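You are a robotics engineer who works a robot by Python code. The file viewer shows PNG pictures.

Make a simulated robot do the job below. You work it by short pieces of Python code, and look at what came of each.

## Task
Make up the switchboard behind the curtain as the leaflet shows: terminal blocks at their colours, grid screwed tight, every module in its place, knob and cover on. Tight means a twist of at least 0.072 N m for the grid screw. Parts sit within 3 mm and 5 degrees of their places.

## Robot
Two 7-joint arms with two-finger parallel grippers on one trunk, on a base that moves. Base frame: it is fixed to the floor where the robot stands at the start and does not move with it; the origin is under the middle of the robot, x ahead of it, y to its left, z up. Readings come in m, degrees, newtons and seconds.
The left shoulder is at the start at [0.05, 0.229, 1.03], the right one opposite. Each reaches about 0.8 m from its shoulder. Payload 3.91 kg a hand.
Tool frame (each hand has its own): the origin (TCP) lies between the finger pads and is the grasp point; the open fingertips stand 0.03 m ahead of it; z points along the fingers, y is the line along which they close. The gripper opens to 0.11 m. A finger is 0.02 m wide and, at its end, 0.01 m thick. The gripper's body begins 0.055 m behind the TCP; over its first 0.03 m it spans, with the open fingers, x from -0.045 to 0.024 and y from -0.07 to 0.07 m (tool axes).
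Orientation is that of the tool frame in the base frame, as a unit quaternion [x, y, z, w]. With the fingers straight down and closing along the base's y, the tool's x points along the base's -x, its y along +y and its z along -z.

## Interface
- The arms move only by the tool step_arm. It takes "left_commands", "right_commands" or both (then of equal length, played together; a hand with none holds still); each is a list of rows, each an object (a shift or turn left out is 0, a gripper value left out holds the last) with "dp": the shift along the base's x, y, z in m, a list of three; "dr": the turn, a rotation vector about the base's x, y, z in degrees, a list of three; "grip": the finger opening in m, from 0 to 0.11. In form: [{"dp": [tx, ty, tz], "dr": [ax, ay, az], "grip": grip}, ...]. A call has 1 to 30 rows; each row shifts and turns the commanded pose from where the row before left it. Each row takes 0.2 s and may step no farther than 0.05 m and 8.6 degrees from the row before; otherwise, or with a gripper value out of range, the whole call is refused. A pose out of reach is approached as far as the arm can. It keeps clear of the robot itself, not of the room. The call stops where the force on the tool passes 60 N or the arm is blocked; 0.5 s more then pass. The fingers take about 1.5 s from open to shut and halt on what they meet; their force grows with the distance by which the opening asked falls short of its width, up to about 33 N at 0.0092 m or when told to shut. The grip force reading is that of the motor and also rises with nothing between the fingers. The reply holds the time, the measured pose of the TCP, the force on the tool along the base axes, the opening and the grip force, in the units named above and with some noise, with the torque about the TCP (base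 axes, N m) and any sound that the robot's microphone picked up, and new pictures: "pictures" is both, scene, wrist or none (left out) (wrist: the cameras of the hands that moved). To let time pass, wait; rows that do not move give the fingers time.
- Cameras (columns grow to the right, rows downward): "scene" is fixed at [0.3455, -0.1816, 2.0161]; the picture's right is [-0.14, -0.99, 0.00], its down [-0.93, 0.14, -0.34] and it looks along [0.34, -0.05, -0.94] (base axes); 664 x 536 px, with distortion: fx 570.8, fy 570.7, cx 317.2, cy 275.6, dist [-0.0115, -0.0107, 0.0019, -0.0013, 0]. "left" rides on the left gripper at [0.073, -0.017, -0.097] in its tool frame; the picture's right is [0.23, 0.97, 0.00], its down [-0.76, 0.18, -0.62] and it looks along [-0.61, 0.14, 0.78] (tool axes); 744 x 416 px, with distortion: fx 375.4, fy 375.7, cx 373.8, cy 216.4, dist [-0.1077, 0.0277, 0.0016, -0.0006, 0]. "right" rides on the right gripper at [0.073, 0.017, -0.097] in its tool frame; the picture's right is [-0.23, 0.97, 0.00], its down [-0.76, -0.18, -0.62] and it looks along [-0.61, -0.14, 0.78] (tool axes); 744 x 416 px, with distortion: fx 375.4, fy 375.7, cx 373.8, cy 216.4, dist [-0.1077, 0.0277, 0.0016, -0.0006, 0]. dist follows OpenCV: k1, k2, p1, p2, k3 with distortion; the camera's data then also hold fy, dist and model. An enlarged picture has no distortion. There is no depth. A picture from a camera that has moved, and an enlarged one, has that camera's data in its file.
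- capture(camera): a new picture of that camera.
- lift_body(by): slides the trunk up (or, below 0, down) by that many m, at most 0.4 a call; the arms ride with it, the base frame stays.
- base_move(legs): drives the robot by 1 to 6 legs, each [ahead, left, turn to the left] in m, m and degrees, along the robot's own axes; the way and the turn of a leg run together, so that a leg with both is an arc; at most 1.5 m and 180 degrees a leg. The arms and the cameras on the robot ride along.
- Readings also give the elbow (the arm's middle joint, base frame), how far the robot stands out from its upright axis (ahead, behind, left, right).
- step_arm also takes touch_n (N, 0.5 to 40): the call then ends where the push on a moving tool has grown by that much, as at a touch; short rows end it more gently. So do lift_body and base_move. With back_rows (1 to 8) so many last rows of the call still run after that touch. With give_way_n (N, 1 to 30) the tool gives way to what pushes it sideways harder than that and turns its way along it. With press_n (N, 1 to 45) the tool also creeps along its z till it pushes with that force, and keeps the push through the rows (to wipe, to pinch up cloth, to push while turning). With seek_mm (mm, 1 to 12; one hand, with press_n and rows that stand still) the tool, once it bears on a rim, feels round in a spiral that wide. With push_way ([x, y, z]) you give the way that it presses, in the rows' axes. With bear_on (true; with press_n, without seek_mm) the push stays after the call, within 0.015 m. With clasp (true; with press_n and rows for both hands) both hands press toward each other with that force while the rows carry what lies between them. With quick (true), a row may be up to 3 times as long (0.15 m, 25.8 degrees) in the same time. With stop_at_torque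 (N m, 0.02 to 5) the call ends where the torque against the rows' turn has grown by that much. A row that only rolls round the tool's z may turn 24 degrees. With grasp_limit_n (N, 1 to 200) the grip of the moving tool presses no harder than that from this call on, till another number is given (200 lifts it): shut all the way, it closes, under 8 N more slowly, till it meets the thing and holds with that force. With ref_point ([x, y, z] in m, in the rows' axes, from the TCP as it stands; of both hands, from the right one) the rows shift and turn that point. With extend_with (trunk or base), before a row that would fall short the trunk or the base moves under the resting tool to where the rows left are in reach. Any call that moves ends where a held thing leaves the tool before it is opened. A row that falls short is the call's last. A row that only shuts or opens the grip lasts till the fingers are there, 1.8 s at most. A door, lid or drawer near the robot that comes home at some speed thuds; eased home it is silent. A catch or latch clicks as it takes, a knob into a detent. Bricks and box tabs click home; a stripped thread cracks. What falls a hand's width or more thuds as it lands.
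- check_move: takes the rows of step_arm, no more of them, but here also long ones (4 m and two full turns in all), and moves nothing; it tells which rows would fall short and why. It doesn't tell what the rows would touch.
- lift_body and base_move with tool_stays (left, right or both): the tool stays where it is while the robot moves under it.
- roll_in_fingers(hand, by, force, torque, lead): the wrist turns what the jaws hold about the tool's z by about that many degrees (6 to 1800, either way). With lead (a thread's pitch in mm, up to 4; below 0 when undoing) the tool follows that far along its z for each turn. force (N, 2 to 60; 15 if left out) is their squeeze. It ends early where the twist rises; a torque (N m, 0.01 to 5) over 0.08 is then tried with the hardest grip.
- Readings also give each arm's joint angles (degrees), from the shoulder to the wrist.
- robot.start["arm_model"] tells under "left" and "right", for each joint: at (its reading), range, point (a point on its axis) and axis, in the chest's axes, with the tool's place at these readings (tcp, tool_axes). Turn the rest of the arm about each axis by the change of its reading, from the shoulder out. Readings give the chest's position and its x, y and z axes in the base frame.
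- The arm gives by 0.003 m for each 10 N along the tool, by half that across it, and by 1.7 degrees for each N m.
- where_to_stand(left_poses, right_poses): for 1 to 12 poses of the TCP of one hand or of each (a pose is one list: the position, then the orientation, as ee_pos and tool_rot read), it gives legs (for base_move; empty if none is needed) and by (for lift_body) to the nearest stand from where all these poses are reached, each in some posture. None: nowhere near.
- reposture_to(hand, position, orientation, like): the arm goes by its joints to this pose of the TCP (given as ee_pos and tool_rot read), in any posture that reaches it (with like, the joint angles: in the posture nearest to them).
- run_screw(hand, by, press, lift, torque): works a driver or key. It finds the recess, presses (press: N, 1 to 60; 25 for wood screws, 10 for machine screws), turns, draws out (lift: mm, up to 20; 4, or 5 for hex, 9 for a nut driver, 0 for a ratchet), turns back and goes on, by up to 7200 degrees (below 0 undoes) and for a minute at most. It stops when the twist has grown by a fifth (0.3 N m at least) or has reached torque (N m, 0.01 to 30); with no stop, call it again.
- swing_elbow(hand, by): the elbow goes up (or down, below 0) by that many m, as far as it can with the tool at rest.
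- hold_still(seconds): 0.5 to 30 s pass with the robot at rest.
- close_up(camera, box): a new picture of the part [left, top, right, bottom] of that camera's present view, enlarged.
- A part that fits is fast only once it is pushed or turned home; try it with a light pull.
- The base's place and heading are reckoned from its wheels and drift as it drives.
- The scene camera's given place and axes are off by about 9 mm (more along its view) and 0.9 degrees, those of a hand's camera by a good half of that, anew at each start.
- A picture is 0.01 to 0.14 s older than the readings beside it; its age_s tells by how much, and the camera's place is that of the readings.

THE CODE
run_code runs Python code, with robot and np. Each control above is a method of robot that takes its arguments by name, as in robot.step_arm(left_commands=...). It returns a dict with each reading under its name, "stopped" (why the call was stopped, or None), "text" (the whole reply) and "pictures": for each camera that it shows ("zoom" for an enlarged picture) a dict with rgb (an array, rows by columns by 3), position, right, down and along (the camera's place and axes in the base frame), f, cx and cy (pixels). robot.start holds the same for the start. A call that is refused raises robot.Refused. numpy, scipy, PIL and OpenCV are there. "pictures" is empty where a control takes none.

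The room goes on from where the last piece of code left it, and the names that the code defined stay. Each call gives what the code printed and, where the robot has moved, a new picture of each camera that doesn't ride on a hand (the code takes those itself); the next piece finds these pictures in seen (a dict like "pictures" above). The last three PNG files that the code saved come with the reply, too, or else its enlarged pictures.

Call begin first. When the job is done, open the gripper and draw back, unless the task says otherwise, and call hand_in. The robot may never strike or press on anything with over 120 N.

Request:
begin()

```text
The code runs in /workdir/runs/start0.
time_s: 0.0
left_ee_pos: [0.3276, 0.1309, 1.0654]
left_tool_rot: [0.0, 1.0, 0.0, 0.0]
left_contact_force: [0.3, -0.8, -0.1]
left_wrist_torque: [0.01, 0.02, -0.05]
left_finger_gap: 0.1098
left_gripper_force: 0.1
left_joint angles: [108.1, 36.0, -65.0, 112.9, -60.1, 115.2, -93.0]
left_elbow: [0.2955, 0.3977, 1.1153]
right_ee_pos: [0.3664, -0.1976, 1.1139]
right_tool_rot: [0.0, 1.0, 0.0, -0.001]
right_contact_force: [0.5, 0.3, -0.1]
right_wrist_torque: [-0.01, -0.01, -0.03]
right_finger_gap: 0.1099
right_gripper_force: 0.2
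right_joint angles: [124.8, 44.6, -82.1, 100.7, -56.9, 115.2, -114.5]
right_elbow: [0.2398, -0.4319, 1.1664]
trunk travel left (down, up): [-0.25, 0.253]
robot x, y, heading: [0.0026, 0.0034, 0.1]
stands out: [0.412, 0.295, 0.465, 0.498]
chest position: [-0.0008, 0.0006, 1.0297]
chest axes: [[1.0, 0.0, 0.0], [0.0, 1.0, 0.0], [0.0, 0.0, 1.0]]
at 0 s; pictures: scene
```

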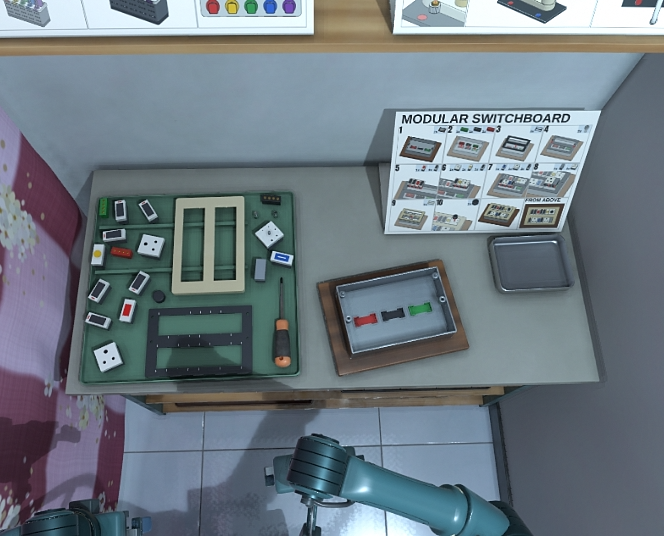

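```python
from PIL import Image
import json
def save(rgb,name,scale=1):
    im=Image.fromarray(np.asarray(rgb).astype(np.uint8))
    if scale!=1: im=im.resize((int(im.width*scale),int(im.height*scale)),Image.LANCZOS)
    im.save(name); return im
print(robot.start.keys())
print(robot.start['text'])
r=robot.close_up(camera='scene',box=[380,105,605,240]); print(r['text']); z=r['pictures']['zoom']; print(z['rgb'].shape, {k:v for k,v in z.items() if k!='rgb'}); save(z['rgb'],'a.png')
r=robot.close_up(camera='scene',box=[70,180,310,390]); save(r['pictures']['zoom']['rgb'],'b.png')
r=robot.close_up(camera='scene',box=[310,245,480,385]); save(r['pictures']['zoom']['rgb'],'c.png')
print(json.dumps(robot.start['arm_model'],default=str))
```

```text
dict_keys(['stopped', 'text', 'time_s', 'left_ee_pos', 'left_tool_rot', 'left_contact_force', 'left_wrist_torque', 'left_finger_gap', 'left_gripper_force', 'left_joint angles', 'left_elbow', 'right_ee_pos', 'right_tool_rot', 'right_contact_force', 'right_wrist_torque', 'right_finger_gap', 'right_gripper_force', 'right_joint angles', 'right_elbow', 'trunk travel left (down, up)', 'robot x, y, heading', 'stands out', 'chest position', 'chest axes', 'pictures', 'arm_model'])
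time_s: 0.0
left_ee_pos: [0.3276, 0.1309, 1.0654]
left_tool_rot: [0.0, 1.0, 0.0, 0.0]
left_contact_force: [0.3, -0.8, -0.1]
left_wrist_torque: [0.01, 0.02, -0.05]
left_finger_gap: 0.1098
left_gripper_force: 0.1
left_joint angles: [108.1, 36.0, -65.0, 112.9, -60.1, 115.2, -93.0]
left_elbow: [0.2955, 0.3977, 1.1153]
right_ee_pos: [0.3664, -0.1976, 1.1139]
right_tool_rot: [0.0, 1.0, 0.0, -0.001]
right_contact_force: [0.5, 0.3, -0.1]
right_wrist_torque: [-0.01, -0.01, -0.03]
right_finger_gap: 0.1099
right_gripper_force: 0.2
right_joint angles: [124.8, 44.6, -82.1, 100.7, -56.9, 115.2, -114.5]
right_elbow: [0.2398, -0.4319, 1.1664]
trunk travel left (down, up): [-0.25, 0.253]
robot x, y, heading: [0.0026, 0.0034, 0.1]
stands out: [0.412, 0.295, 0.465, 0.498]
chest position: [-0.0008, 0.0006, 1.0297]
chest axes: [[1.0, 0.0, 0.0], [0.0, 1.0, 0.0], [0.0, 0.0, 1.0]]
2.92 times; it has an f, cx and cy of its own
(536, 664, 3) {'position': array([ 0.3455, -0.1816,  2.0161]), 'right': array([-0.1449, -0.9895,  0.    ]), 'down': array([-0.9306,  0.1362, -0.3399]), 'along': array([ 0.3363, -0.0492, -0.9405]), 'f': 1666.0, 'cx': -183.7, 'cy': 571.6, 'age_s': 0.09}
{"left": {"at": [108.06, 36.04, -65.0, 112.85, -60.1, 115.16, -93.03], "range": [[-66.0, 170.0], [-23.0, 147.0], [-147.0, 147.0], [2.0, 144.0], [-164.0, 164.0], [-115.0, 115.0], [-172.0, 172.0]], "point": [[0.05, 0.1646, 0.0], [0.05, 0.229, 0.0], [0.1215, 0.2837, 0.0233], [0.2958, 0.3967, 0.0891], [0.3175, 0.3151, 0.1389], [0.3273, 0.1307, 0.2257], [0.3273, 0.1307, 0.1707]], "axis": [[0.0, -1.0, 0.0], [-0.31, 0.0, 0.9507], [-0.7688, -0.5883, -0.2507], [0.5174, -0.3418, -0.7846], [-0.0478, 0.9038, -0.4252], [0.9986, 0.0529, 0.0], [-0.0001, 0.0001, 1.0]], "slides": [false, false, false, false, false, false, false], "tcp": [0.3273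, 0.1307, 0.0357], "tool_axes": [[-1.0, -0.0001, -0.0001], [-0.0001, 1.0, -0.0001], [0.0001, -0.0001, -1.0]]}, "right": {"at": [124.8, 44.64, -82.11, 100.74, -56.91, 115.16, -114.51], "range": [[-66.0, 170.0], [-23.0, 147.0], [-147.0, 147.0], [2.0, 144.0], [-164.0, 164.0], [-115.0, 115.0], [-172.0, 172.0]], "point": [[0.05, -0.1646, 0.0], [0.05, -0.229, 0.0], [0.1043, -0.2943, 0.0378], [0.241, -0.4327, 0.1361], [0.2903, -0.3648, 0.1868], [0.3669, -0.1969, 0.2736], [0.367, -0.1968, 0.2186]], "axis": [[0.0, -1.0, 0.0], [0.5708, 0.0, -0.8211], [0.5843, -0.7026, 0.4061], [-0.6446, -0.0977, 0.7583], [0.3755, 0.8235, 0.4253], [-0.9099, 0.4149, 0.0], [0.0, 0.0001, -1.0]], "slides": [false, false, false, false, false, false, false], "tcp": [0.367, -0.1968, 0.0836], "tool_axes": [[-1.0, 0.0001, 0.0], [0.0001, 1.0, 0.0001], [0.0, 0.0001, -1.0]]}}
at 0 s; pictures: a.png, b.png, c.png
```

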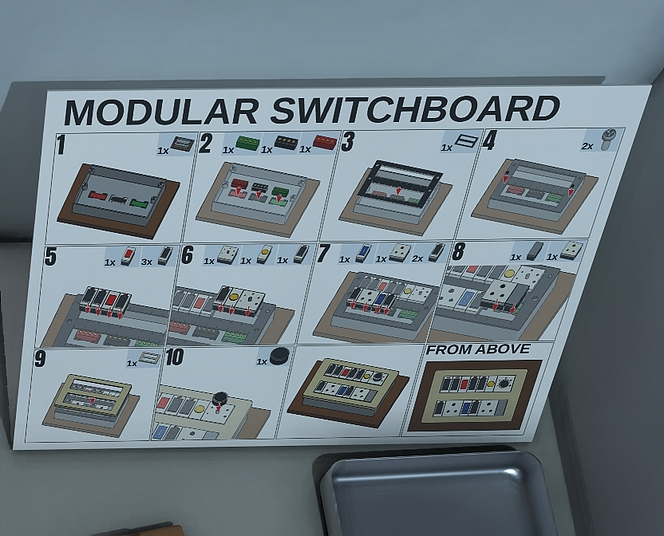

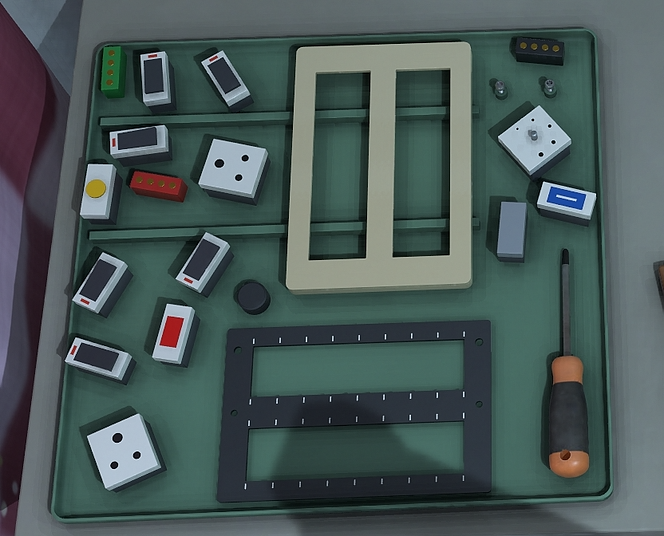

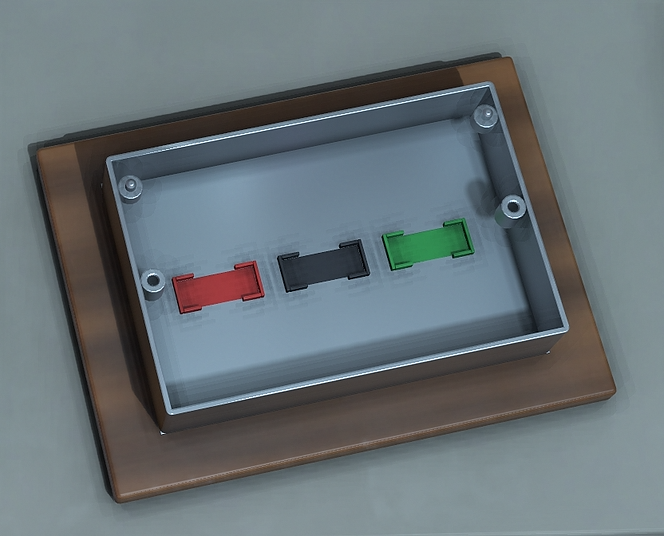

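```python
def zoom(cam,box,name=None,scale=1):
    r=robot.close_up(camera=cam,box=[int(b) for b in box]); z=r['pictures']['zoom']
    if name: save(z['rgb'],name,scale)
    return z
zoom('scene',[390,120,495,205],'a.png',1.6)
zoom('scene',[485,120,590,205],'b.png',1.6)
zoom('scene',[470,160,575,245],'c.png',1.6)
```

```text
at 0 s; pictures: a.png, b.png, c.png
```

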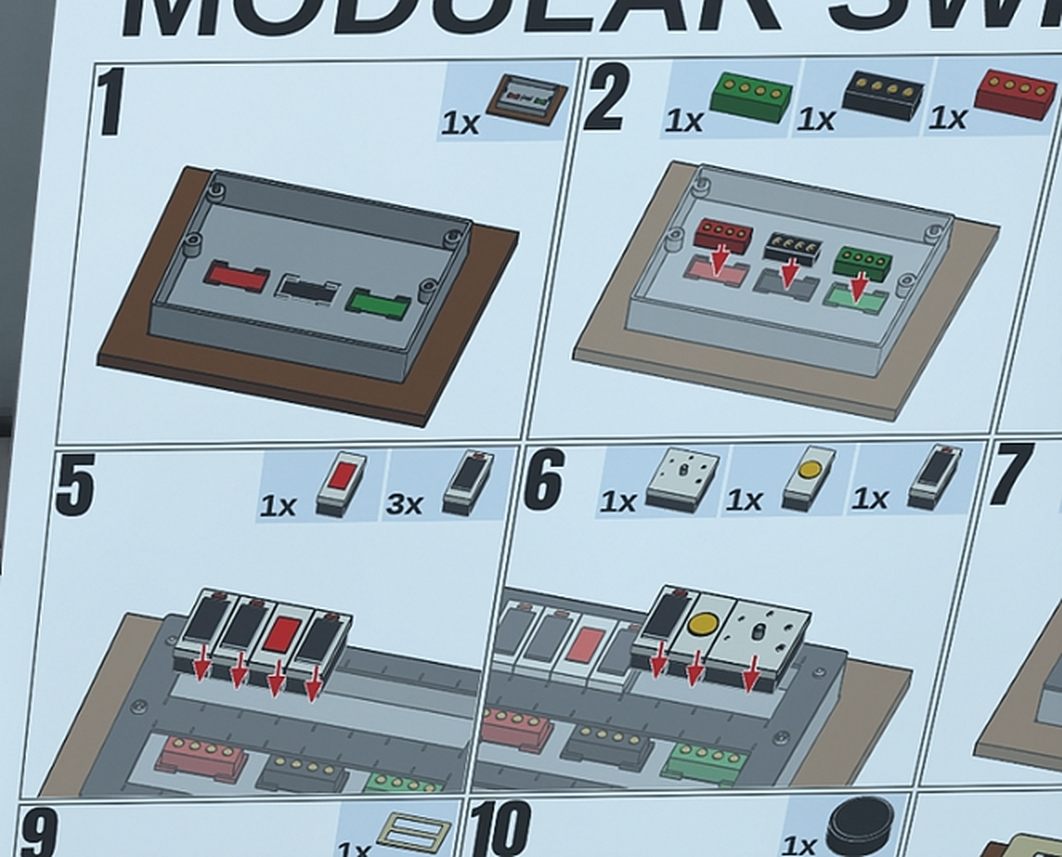

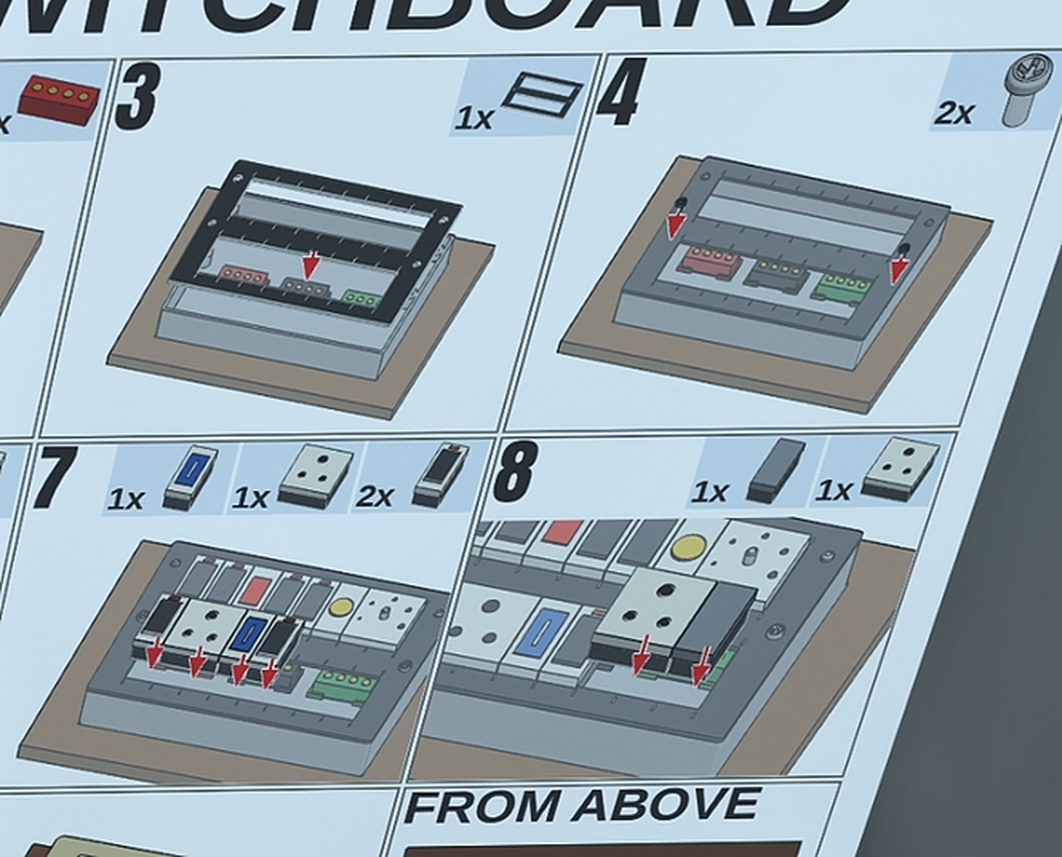

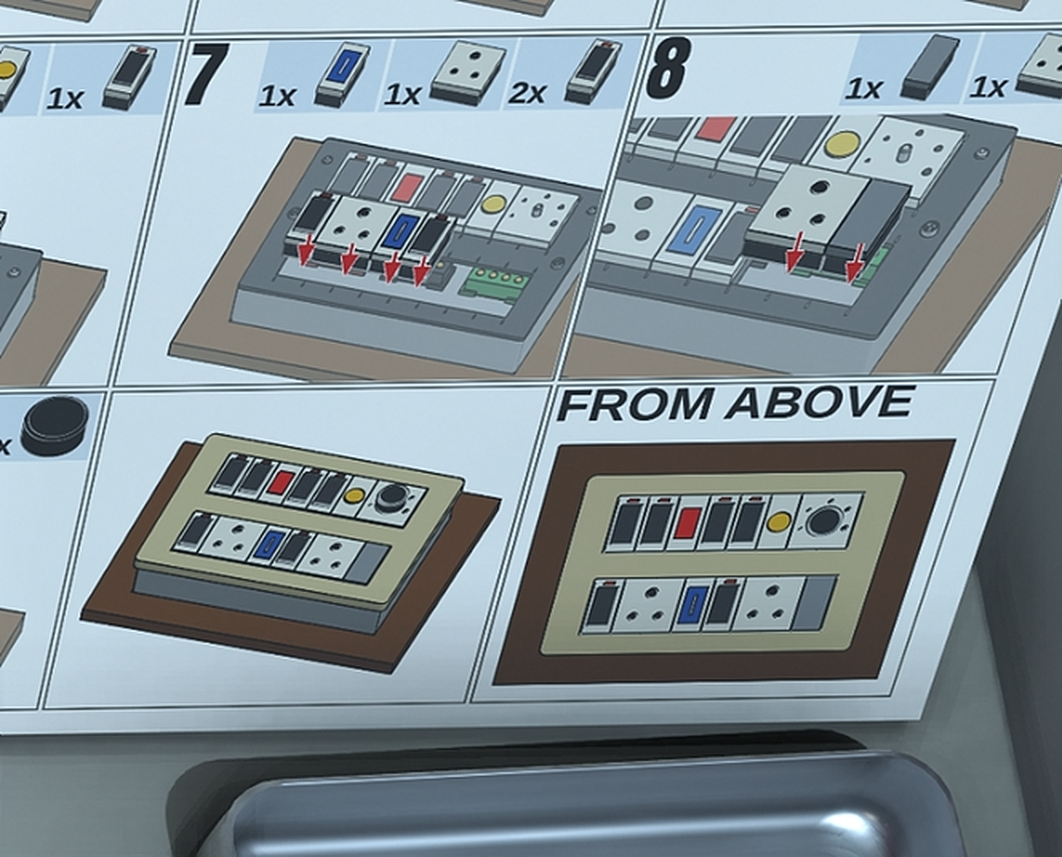

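```python
zoom('scene',[385,175,490,260],'a.png',1.6)
zoom('scene',[80,185,190,274],'b.png',1.6)
zoom('scene',[215,185,325,274],'c.png',1.6)
```

```text
at 0 s; pictures: a.png, b.png, c.png
```

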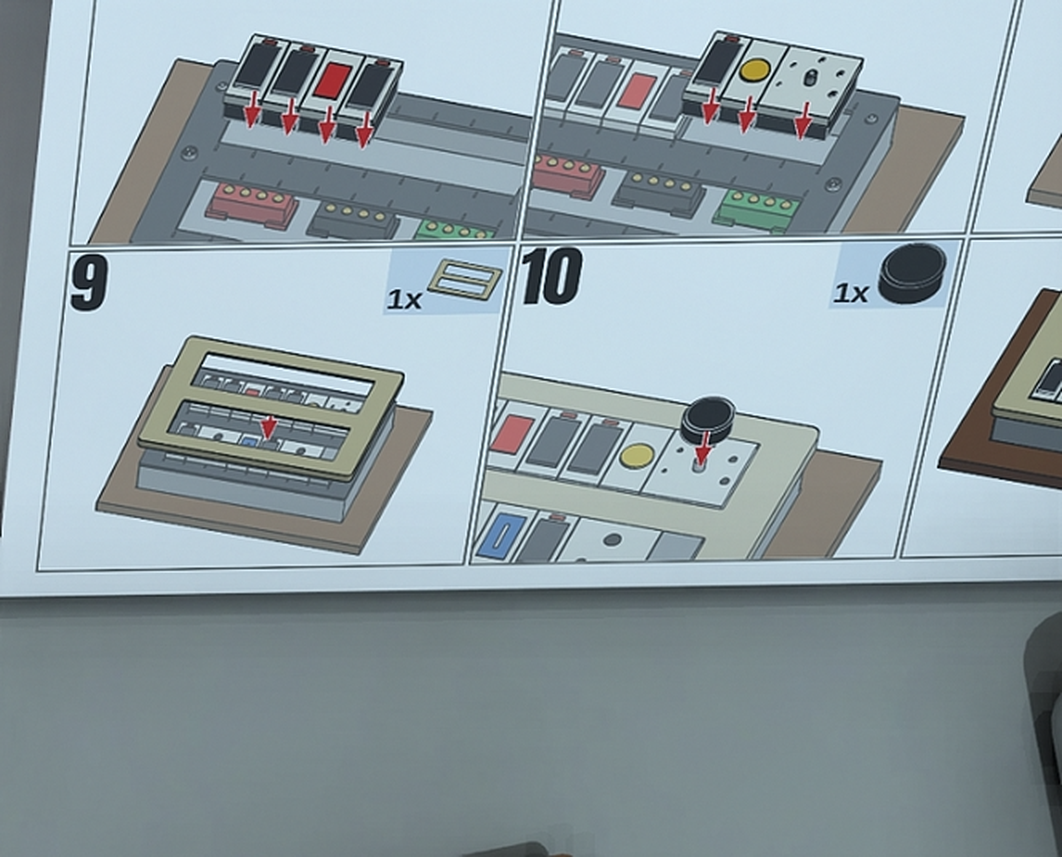

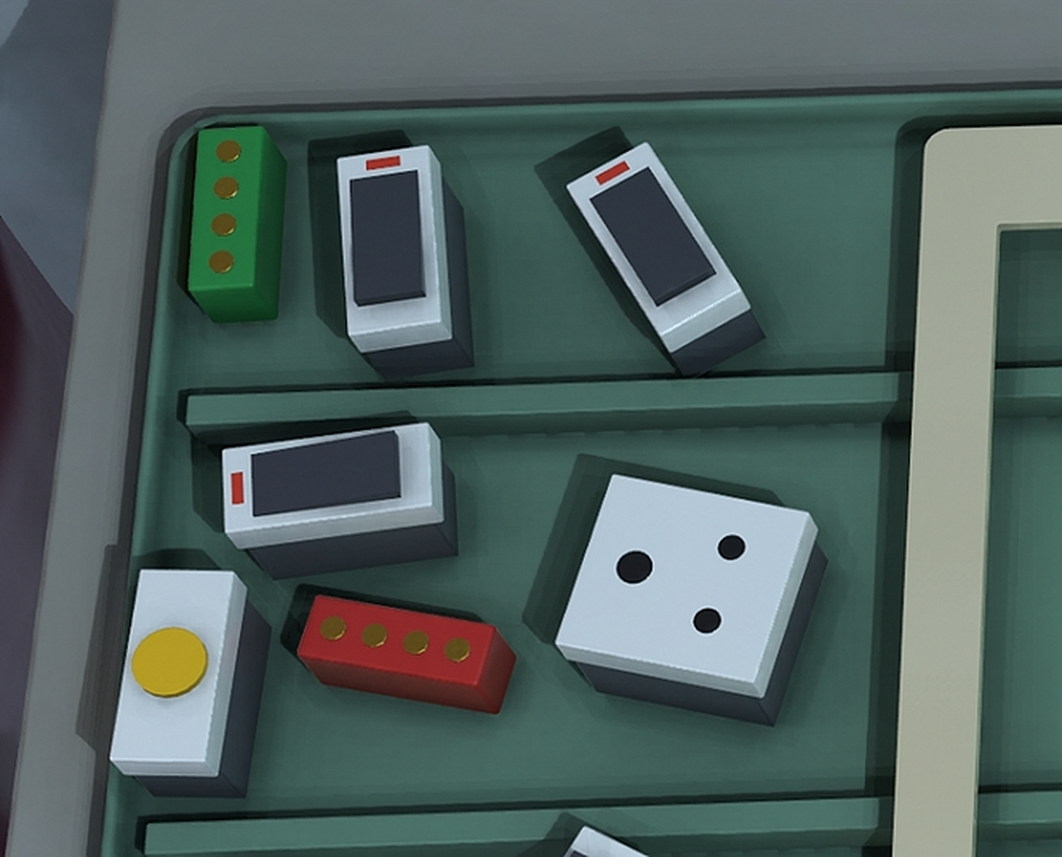

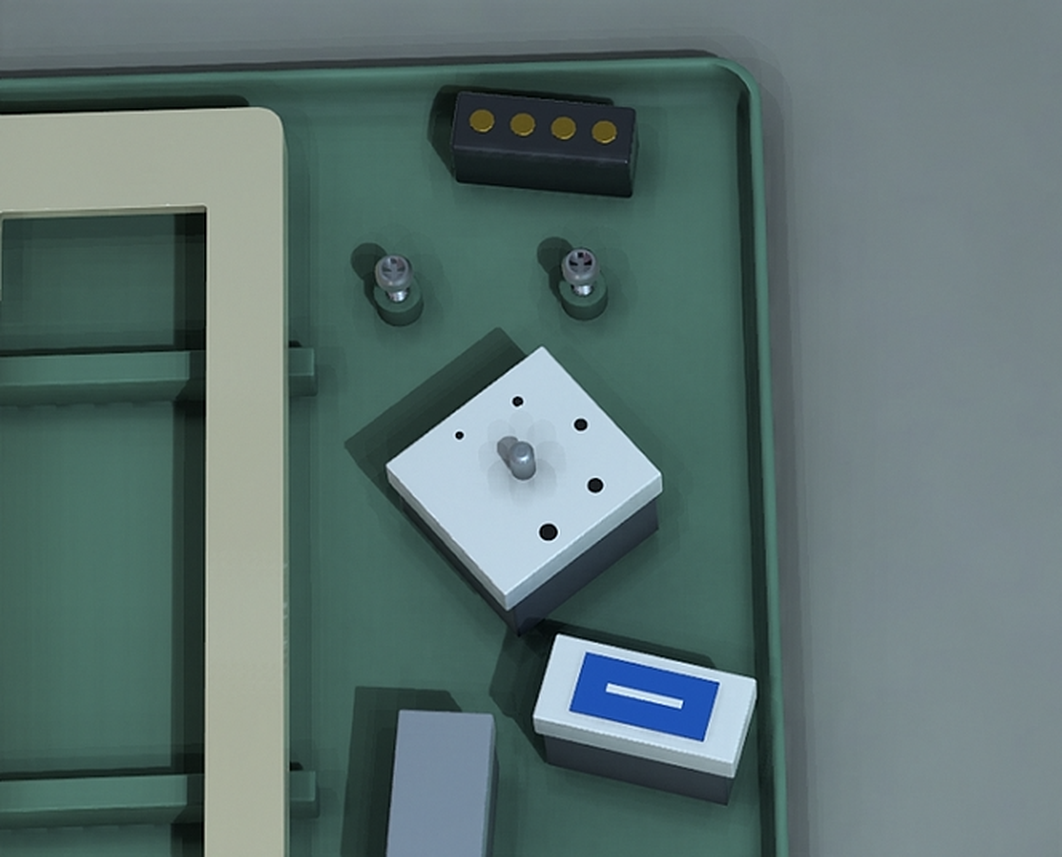

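```python
import cv2, time
from scipy.spatial.transform import Rotation as Rot
from scipy.optimize import least_squares
np.set_printoptions(precision=4,suppress=True,linewidth=150)
r=robot.capture(camera='left'); print(r['text']); p=r['pictures']['left']; print({k:v for k,v in p.items() if k!='rgb'}); save(p['rgb'],'a.png')
r=robot.capture(camera='right'); p=r['pictures']['right']; print({k:v for k,v in p.items() if k!='rgb'}); save(p['rgb'],'b.png')
print(r.keys())
print({k:v for k,v in robot.start['pictures']['scene'].items() if k!='rgb'})
zoom('scene',[80,265,235,390],'c.png',1.6)
print([m for m in dir(robot) if not m.startswith('_')])
```

```text
taken
{'position': array([0.2539, 0.114 , 1.1624]), 'right': array([-0.227 ,  0.9739, -0.    ]), 'down': array([0.762 , 0.1776, 0.6227]), 'along': array([ 0.6065,  0.1413, -0.7825]), 'f': 375.4, 'cx': 373.8, 'cy': 216.4, 'fy': 375.7, 'dist': array([-0.1077,  0.0277,  0.0016, -0.0006,  0.    ]), 'model': 'radial', 'age_s': 0.091}
{'position': array([ 0.2936, -0.1803,  1.2101]), 'right': array([0.2273, 0.9738, 0.0011]), 'down': array([ 0.7615, -0.1785,  0.6232]), 'along': array([ 0.607 , -0.1408, -0.7821]), 'f': 375.4, 'cx': 373.8, 'cy': 216.4, 'fy': 375.7, 'dist': array([-0.1077,  0.0277,  0.0016, -0.0006,  0.    ]), 'model': 'radial', 'age_s': 0.104}
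dict_keys(['stopped', 'text', 'taken', 'pictures'])
{'position': array([ 0.3455, -0.1816,  2.0161]), 'right': array([-0.1449, -0.9895,  0.    ]), 'down': array([-0.9306,  0.1362, -0.3399]), 'along': array([ 0.3363, -0.0492, -0.9405]), 'f': 570.8, 'cx': 317.2, 'cy': 275.6, 'fy': 570.7, 'dist': array([-0.0115, -0.0107,  0.0019, -0.0013,  0.    ]), 'model': 'radial', 'age_s': 0.09}
['Refused', 'start']
at 0 s; pictures: a.png, b.png, c.png
```

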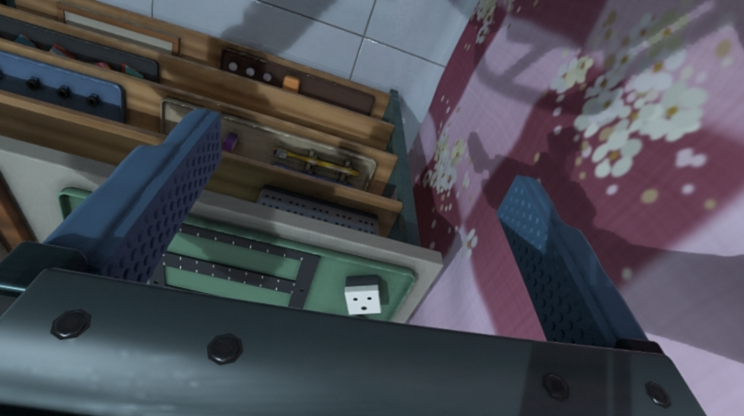

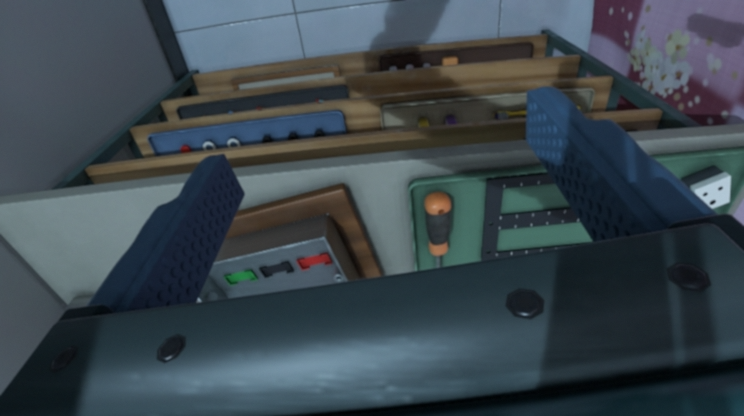

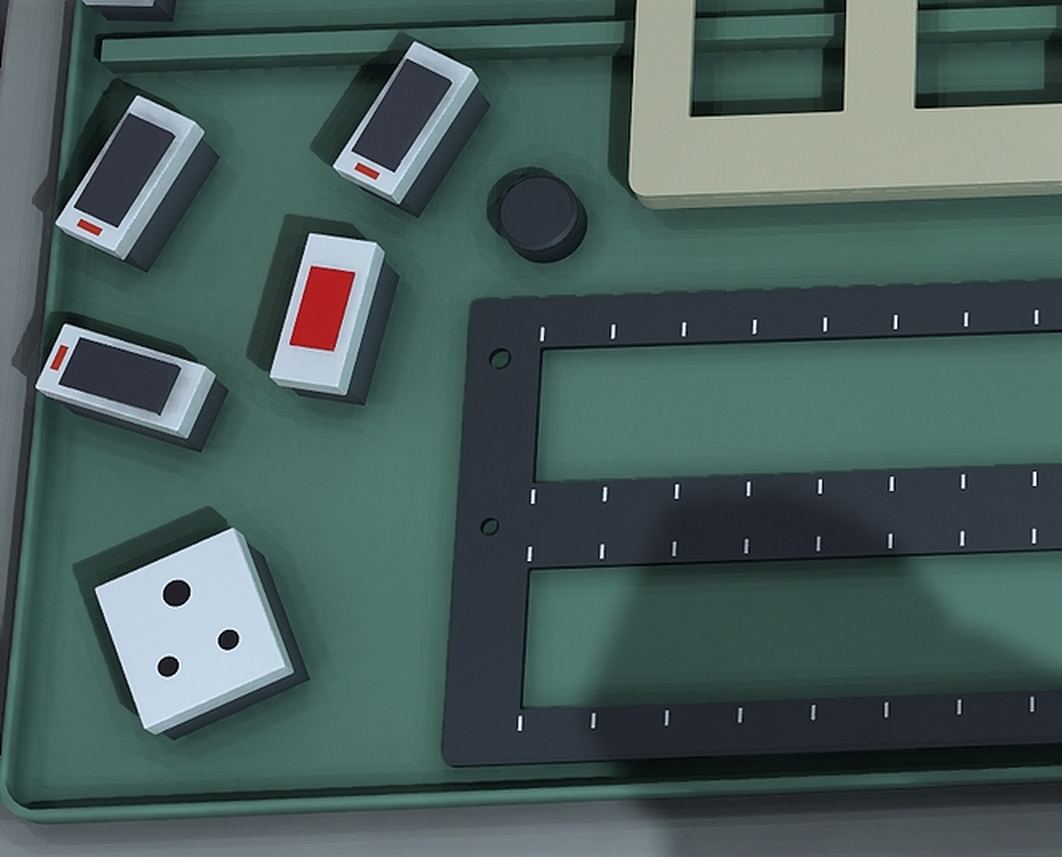

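```python
def camR(p): return np.array([p['right'],p['down'],p['along']]).T
def Kof(p): return np.array([[p['f'],0,p['cx']],[0,p.get('fy',p['f']),p['cy']],[0,0,1.]])
def ray(p,u,v):
    if p.get('dist') is not None:
        x,y=cv2.undistortPointsIter(np.array([[[u,v]]],float),Kof(p),np.array(p['dist'],float),None,None,(3,50,1e-9))[0,0]
    else: x,y=(u-p['cx'])/p['f'],(v-p['cy'])/p.get('fy',p['f'])
    d=camR(p)@np.array([x,y,1.]); return np.array(p['position'],float),d/np.linalg.norm(d)
def onz(p,u,v,z):
    o,d=ray(p,u,v); return o+d*(z-o[2])/d[2]
def proj(p,P):
    P=np.atleast_2d(np.array(P,float)); Q=(P-p['position'])@camR(p)
    x=Q[:,0]/Q[:,2]; y=Q[:,1]/Q[:,2]
    if p.get('dist') is not None:
        k1,k2,p1,p2,k3=p['dist']; r2=x*x+y*y; s=1+k1*r2+k2*r2**2+k3*r2**3
        x,y=x*s+2*p1*x*y+p2*(r2+2*x*x), y*s+p1*(r2+2*y*y)+2*p2*x*y
    return np.c_[p['f']*x+p['cx'],p.get('fy',p['f'])*y+p['cy']]
def tri(obs):
    A=np.zeros((3,3));b=np.zeros(3);rs=[]
    for p,u,v in obs:
        o,d=ray(p,u,v);M=np.eye(3)-np.outer(d,d);A+=M;b+=M@o;rs.append((o,M))
    X=np.linalg.solve(A,b); return X,[round(float(np.linalg.norm(M@(X-o))),4) for o,M in rs]
def cap(c): return robot.capture(camera=c)['pictures'][c]
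S0=robot.start['pictures']['scene']; L0=cap('left'); R0=cap('right')
print(tri([(S0,66,394),(L0,441,253)]))
print(tri([(S0,107,356),(L0,363,300),(R0,712,190)]))
print(tri([(S0,282,362),(R0,438,204)]))
print(tri([(S0,365,319),(R0,314,261)]))
print(tri([(S0,419,308),(R0,241,277)]))
print(tri([(S0,339,376),(R0,346,184)]))
```

```text
(array([0.5993, 0.3094, 0.7777]), [0.0159, 0.0159])
(array([0.6534, 0.204 , 0.8317]), [0.0143, 0.0118, 0.0067])
(array([ 0.5909, -0.1538,  0.8258]), [0.011, 0.011])
(array([ 0.6514, -0.3404,  0.832 ]), [0.0107, 0.0107])
(array([ 0.656 , -0.4574,  0.8368]), [0.0099, 0.0099])
(array([ 0.5428, -0.2651,  0.8176]), [0.0085, 0.0085])
at 0 s; pictures: none, as the robot has not moved
```

```python
ST=dict(robot.start)
def upd(r):
    global ST
    for k,v in r.items():
        if k!='pictures': ST[k]=v
    return r
def pos(h): return np.array(ST[h+'_ee_pos'],float)
def rot(h): return Rot.from_quat(ST[h+'_tool_rot'])
DOWN=Rot.from_quat([0,1,0,0])
def Rd(yaw,tilt=0,roll=0):
    # yaw about z; tilt>0: fingers lean toward yaw heading (forward)
    return Rot.from_euler('z',yaw,degrees=True)*Rot.from_euler('x',roll,degrees=True)*Rot.from_euler('y',-tilt,degrees=True)*DOWN
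def rows_to(p0,R0,p1,R1,step=0.04,astep=7.5,grip=None,nmin=1):
    dp=np.array(p1,float)-p0; dr=(R1*R0.inv()).as_rotvec(degrees=True)
    n=int(max(nmin,np.ceil(np.linalg.norm(dp)/step),np.ceil(np.linalg.norm(dr)/astep)))
    rows=[{'dp':(dp/n).tolist(),'dr':(dr/n).tolist()} for i in range(n)]
    if grip is not None:
        for x in rows: x['grip']=float(grip)
    return rows
for nm,(u,v) in dict(green=(103,207),black=(271,199),sock=(107,356),boxc=(395,307),tl=(97,196),tr=(297,192),bl=(79,382),br=(299,374),tabl=(66,394),tabr=(599,381),tabb=(93,170)).items():
    P=onz(S0,u,v,0.82 if not nm.startswith('tab') else 0.8); a=np.radians(-8.33); print(nm,P, round(P[0]*np.cos(a)+P[1]*np.sin(a),3), round(-P[0]*np.sin(a)+P[1]*np.cos(a),3))
q=Rd(-8.3).as_quat().tolist()
print(robot.where_to_stand(left_poses=[[1.013,0.2245,0.84]+q])['text'])
print(robot.where_to_stand(right_poses=[[0.97,-0.16,0.84]+q])['text'])
print(robot.where_to_stand(right_poses=[[0.65,-0.4,0.84]+q])['text'])
```

```text
green [1.0144 0.2254 0.82  ] 0.971 0.37
black [ 0.9778 -0.1647  0.82  ] 0.991 -0.021
sock [0.6587 0.223  0.82  ] 0.619 0.316
boxc [ 0.6764 -0.4019  0.82  ] 0.727 -0.3
tl [1.0456 0.2389 0.82  ] 1.0 0.388
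tr [ 0.9873 -0.2275  0.82  ] 1.01 -0.082
bl [0.6118 0.2822 0.82  ] 0.564 0.368
br [ 0.5617 -0.1747  0.82  ] 0.581 -0.091
tabl [0.5947 0.3174 0.8   ] 0.542 0.4
tabr [ 0.4572 -0.806   0.8   ] 0.569 -0.731
tabb [1.1304 0.2547 0.8   ] 1.082 0.416
legs: [[0.3, 0.0, 0.0], [0.0, 0.0, -60.0]]
by: 0.0
legs: [[0.3, 0.0, 0.0], [0.0, 0.0, 60.0]]
by: 0.0
legs: [[0.15, 0.0, 0.0]]
by: 0.0
at 0 s; pictures: scene
```

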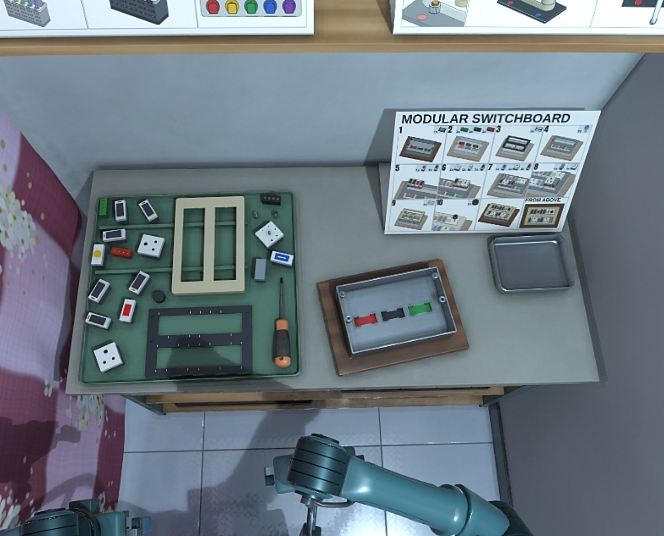

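```python
def brief(r,h=None):
    hs=[h] if h else ['left','right']
    s=''
    for h in hs:
        s+=f"{h[0]}: p={np.array(ST[h+'_ee_pos'])} F={ST[h+'_contact_force']} T={ST[h+'_wrist_torque']} gap={ST[h+'_finger_gap']} gf={ST[h+'_gripper_force']} "
    known=set(robot.start.keys())
    ex={k:v for k,v in r.items() if k not in known}
    return s+f"t={ST['time_s']} stopped={r.get('stopped')} {ex if ex else ''}"
def step(h,rows,**kw):
    r=None
    for i in range(0,len(rows),30):
        r=upd(robot.step_arm(**{h+'_commands':rows[i:i+30]},**kw))
        if r['stopped']: break
    return r
def go(h,p=None,R=None,grip=None,step_=0.04,astep=7.5,fix=1,verbose=True,**kw):
    p=pos(h) if p is None else np.array(p,float); R=rot(h) if R is None else R
    r=step(h,rows_to(pos(h),rot(h),p,R,step_,astep,grip),**kw)
    for i in range(fix):
        e=np.linalg.norm(p-pos(h)); a=np.degrees((R*rot(h).inv()).magnitude())
        if r['stopped'] or (e<0.0005 and a<0.25) or e>0.01: break
        r=step(h,rows_to(pos(h),rot(h),p,R),**kw)
    e=np.linalg.norm(p-pos(h)); a=np.degrees((R*rot(h).inv()).magnitude())
    if verbose or r['stopped'] or e>0.003: print(brief(r,h),f'err={e*1000:.1f}mm {a:.2f}deg')
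    return r
r=go('left',[0.33,0.16,1.05],Rd(0,-40)); print(r['text'])
La=cap('left'); save(La['rgb'],'a.png')
r=go('right',[0.42,-0.2,1.2],Rd(0,65)); print(r['text'])
Ra=cap('right'); save(Ra['rgb'][::-1,::-1],'b.png')
```

```text
l: p=[0.3302 0.1594 1.0504] F=[0.0, 0.6, -1.0] T=[0.0, -0.02, 0.02] gap=0.1098 gf=0.0 t=2.1 stopped=None {"left joints allow a turn about the tool's z of": [60.0, -310.0]} err=0.7mm 0.26deg
time_s: 2.1
left_ee_pos: [0.3302, 0.1594, 1.0504]
left_tool_rot: [-0.001, 0.94, 0.002, -0.342]
left_contact_force: [0.0, 0.6, -1.0]
left_wrist_torque: [0.0, -0.02, 0.02]
left_finger_gap: 0.1098
left_gripper_force: 0.0
left_joint angles: [119.8, 37.1, -100.1, 95.4, -29.0, 115.2, -112.0]
left_elbow: [0.2755, 0.3998, 1.1566]
right_ee_pos: [0.3665, -0.1976, 1.1138]
right_tool_rot: [0.0, 1.0, 0.0, -0.001]
right_contact_force: [-0.2, 0.2, -0.2]
right_wrist_torque: [-0.02, 0.01, 0.02]
right_finger_gap: 0.1099
right_gripper_force: 0.0
right_joint angles: [124.8, 44.7, -82.1, 100.8, -56.9, 115.1, -114.5]
right_elbow: [0.2398, -0.4319, 1.1664]
left joints allow a turn about the tool's z of: [60.0, -310.0]
trunk travel left (down, up): [-0.25, 0.253]
robot x, y, heading: [0.0026, 0.0034, 0.1]
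stands out: [0.508, 0.295, 0.466, 0.498]
chest position: [-0.0007, 0.0006, 1.0299]
chest axes: [[1.0, 0.0, -0.0001], [0.0, 1.0, -0.0001], [0.0001, 0.0001, 1.0]]
r: p=[ 0.4196 -0.2002  1.2005] F=[0.2, -0.8, 0.7] T=[-0.01, 0.0, 0.02] gap=0.1099 gf=0.2 t=5.3 stopped=None {"right joints allow a turn about the tool's z of": [290.0, -60.0]} err=0.7mm 0.45deg
time_s: 5.3
left_ee_pos: [0.3282, 0.1598, 1.0494]
left_tool_rot: [0.0, 0.939, -0.004, -0.343]
left_contact_force: [0.2, -0.1, 0.5]
left_wrist_torque: [-0.03, -0.01, 0.0]
left_finger_gap: 0.1098
left_gripper_force: 0.0
left_joint angles: [119.7, 37.4, -99.9, 95.6, -28.9, 115.0, -112.2]
left_elbow: [0.2787, 0.4042, 1.1547]
right_ee_pos: [0.4196, -0.2002, 1.2005]
right_tool_rot: [0.002, 0.843, 0.003, 0.539]
right_contact_force: [0.2, -0.8, 0.7]
right_wrist_torque: [-0.01, 0.0, 0.02]
right_finger_gap: 0.1099
right_gripper_force: 0.2
right_joint angles: [137.5, 55.3, -85.1, 124.4, -103.6, 87.7, -110.7]
right_elbow: [0.1822, -0.4737, 1.1724]
right joints allow a turn about the tool's z of: [290.0, -60.0]
trunk travel left (down, up): [-0.25, 0.253]
robot x, y, heading: [0.0026, 0.0034, 0.1]
stands out: [0.507, 0.295, 0.468, 0.533]
chest position: [-0.0008, 0.0007, 1.0298]
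chest axes: [[1.0, 0.0, 0.0], [0.0, 1.0, -0.0001], [0.0, 0.0001, 1.0]]
at 5 s; pictures: scene, a.png, b.png
```

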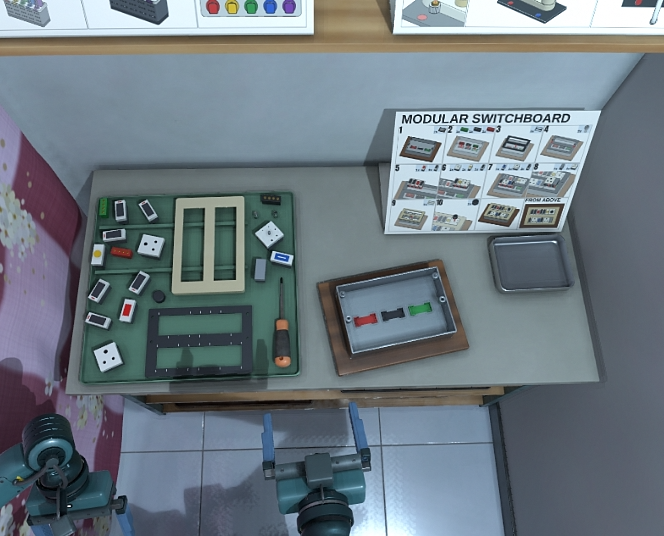

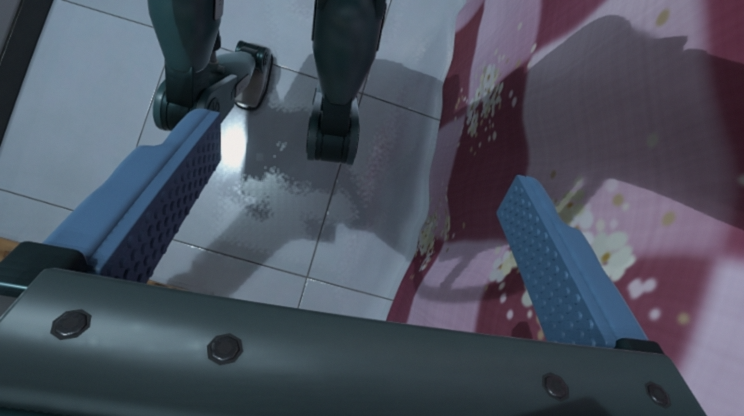

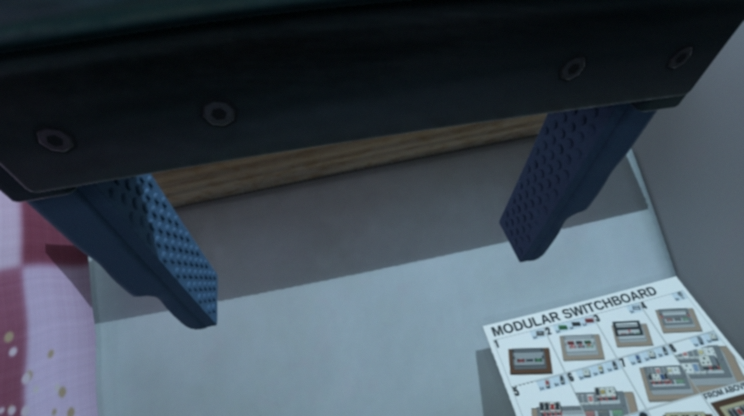

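```python
a=np.radians(-7); n=np.array([np.cos(a),np.sin(a),0]); l=np.array([-np.sin(a),np.cos(a),0])
def onplane(p,u,v,nn,dd):
    o,d=ray(p,u,v); return o+d*(dd-o@nn)/(d@nn)
for uv in [(66,394),(599,381),(93,170),(380,165)]:
    P=onz(S0,*uv,0.8); print(P,P@n,P@l)
print('shelf/wall',onplane(Ra,743-400,415-163,n,1.08))
print('leaflet tl',tri([(S0,395,111),(Ra,743-483,415-326)]),tri([(S0,601,110),(Ra,743-677,415-277)]))
for z in (1.35,1.4,1.45,1.5): P=onz(S0,330,53,z); print(z,P@n)
r=go('left',[0.28,0.05,1.0],Rd(0,-40))
Lb=cap('left'); save(Lb['rgb'],'a.png')
r=go('right',[0.42,-0.2,1.2],Rd(0,85)); 
Rb=cap('right'); save(Rb['rgb'][::-1,::-1],'b.png')
```

```text
[0.5947 0.3174 0.8   ] 0.5516285303280013 0.3874831313406523
[ 0.4572 -0.806   0.8   ] 0.5520633546800331 -0.7442381030478525
[1.1304 0.2547 0.8   ] 1.0908842258323639 0.39057902351741747
[ 1.0423 -0.4385  0.8   ] 1.0879580450952173 -0.30824128188960453
shelf/wall [ 1.042  -0.3758  1.4064]
leaflet tl (array([ 1.0153, -0.4447,  1.0499]), [0.0065, 0.0065]) (array([ 0.9632, -0.8603,  1.0442]), [0.0031, 0.0031])
1.35 0.9488588749427876
1.4 0.9050364228493832
1.45 0.8612139707559785
1.5 0.8173915186625739
l: p=[0.2803 0.0507 1.0004] F=[0.6, -0.5, -0.3] T=[0.0, -0.01, -0.02] gap=0.1098 gf=0.0 t=7.2 stopped=None {"left joints allow a turn about the tool's z of": [90.0, -320.0]} err=0.9mm 0.16deg
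r: p=[ 0.4182 -0.199   1.2007] F=[-1.5, -0.8, 0.0] T=[-0.03, -0.02, -0.03] gap=0.1099 gf=0.0 t=9.0 stopped=None {"right joints allow a turn about the tool's z of": [310.0, -80.0]} err=2.2mm 0.12deg
at 9 s; pictures: scene, a.png, b.png
```

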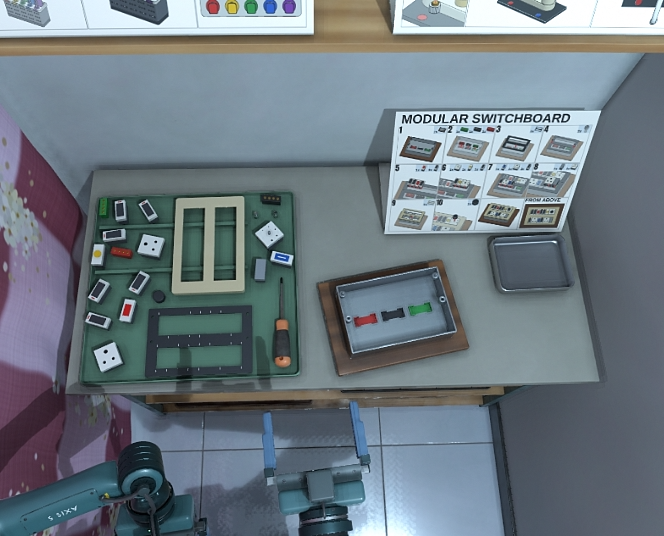

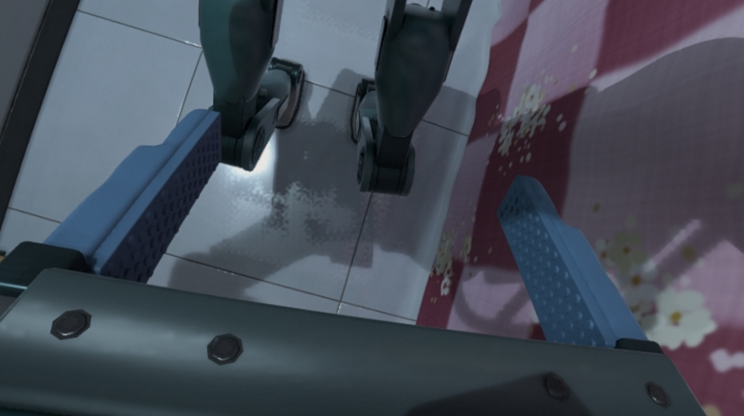

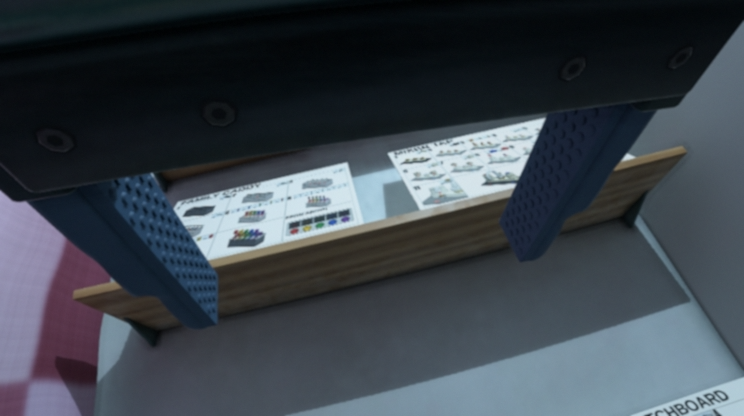

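```python
print('knee L',tri([(La,332,161),(Lb,385,193)]))
print('knee R',tri([(La,175,131),(Lb,232,168)]))
# lower shelves in L0/R0: left ends
for (ul,vl),(ur,vr) in [((393,92),(547,32)),((395,122),(579,56)),((398,157),(613,77)),((402,203),(660,110))]:
    X,e=tri([(L0,ul,vl),(R0,ur,vr)]); print(X,e,X@n,X@l)
r=go('left',[0.25,0.13,1.08],Rd(0,0)); r=go('right',[0.25,-0.15,1.1],Rd(0,0)); print(r['text'])
```

```text
knee L (array([0.216 , 0.149 , 0.4362]), [0.0003, 0.0003])
knee R (array([ 0.2378, -0.0961,  0.5786]), [0.0019, 0.0019])
[0.6296 0.2605 0.0636] [0.0001, 0.0001] 0.5931086046075834 0.33532499882696987
[0.6347 0.2575 0.2792] [0.0043, 0.0043] 0.5985555323033275 0.3329532990229641
[0.6356 0.2568 0.4473] [0.0003, 0.0003] 0.5995198041639912 0.3323543839375855
[0.6377 0.2561 0.6135] [0.0002, 0.0002] 0.6017293439559598 0.3319045982678957
l: p=[0.2512 0.1298 1.0786] F=[-0.1, -0.6, 0.1] T=[0.0, 0.01, -0.02] gap=0.1098 gf=0.2 t=11.2 stopped=None {"left joints allow a turn about the tool's z of": [90.0, -290.0]} err=1.9mm 0.56deg
r: p=[ 0.2507 -0.1506  1.0991] F=[0.2, -0.8, -0.3] T=[0.04, 0.02, 0.01] gap=0.1099 gf=0.0 t=14.6 stopped=None {"right joints allow a turn about the tool's z of": [290.0, -90.0]} err=1.3mm 0.54deg
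time_s: 14.6
left_ee_pos: [0.2512, 0.1297, 1.0786]
left_tool_rot: [0.004, 1.0, 0.002, -0.002]
left_contact_force: [0.4, -0.4, -0.5]
left_wrist_torque: [0.0, -0.01, 0.0]
left_finger_gap: 0.1098
left_gripper_force: 0.0
left_joint angles: [140.3, 42.2, -90.6, 122.4, -40.2, 97.3, -97.0]
left_elbow: [0.2064, 0.4221, 1.215]
right_ee_pos: [0.2507, -0.1506, 1.0991]
right_tool_rot: [0.002, 1.0, 0.003, 0.003]
right_contact_force: [0.2, -0.8, -0.3]
right_wrist_torque: [0.04, 0.02, 0.01]
right_finger_gap: 0.1099
right_gripper_force: 0.0
right_joint angles: [135.5, 45.2, -81.9, 120.7, -40.4, 104.7, -94.9]
right_elbow: [0.2122, -0.4379, 1.196]
right joints allow a turn about the tool's z of: [290.0, -90.0]
trunk travel left (down, up): [-0.25, 0.253]
robot x, y, heading: [0.0026, 0.0034, 0.1]
stands out: [0.297, 0.295, 0.48, 0.498]
chest position: [0.0006, -0.0004, 1.0303]
chest axes: [[1.0, 0.0, -0.0002], [0.0, 1.0, 0.0002], [0.0002, -0.0002, 1.0]]
at 15 s; pictures: scene
```

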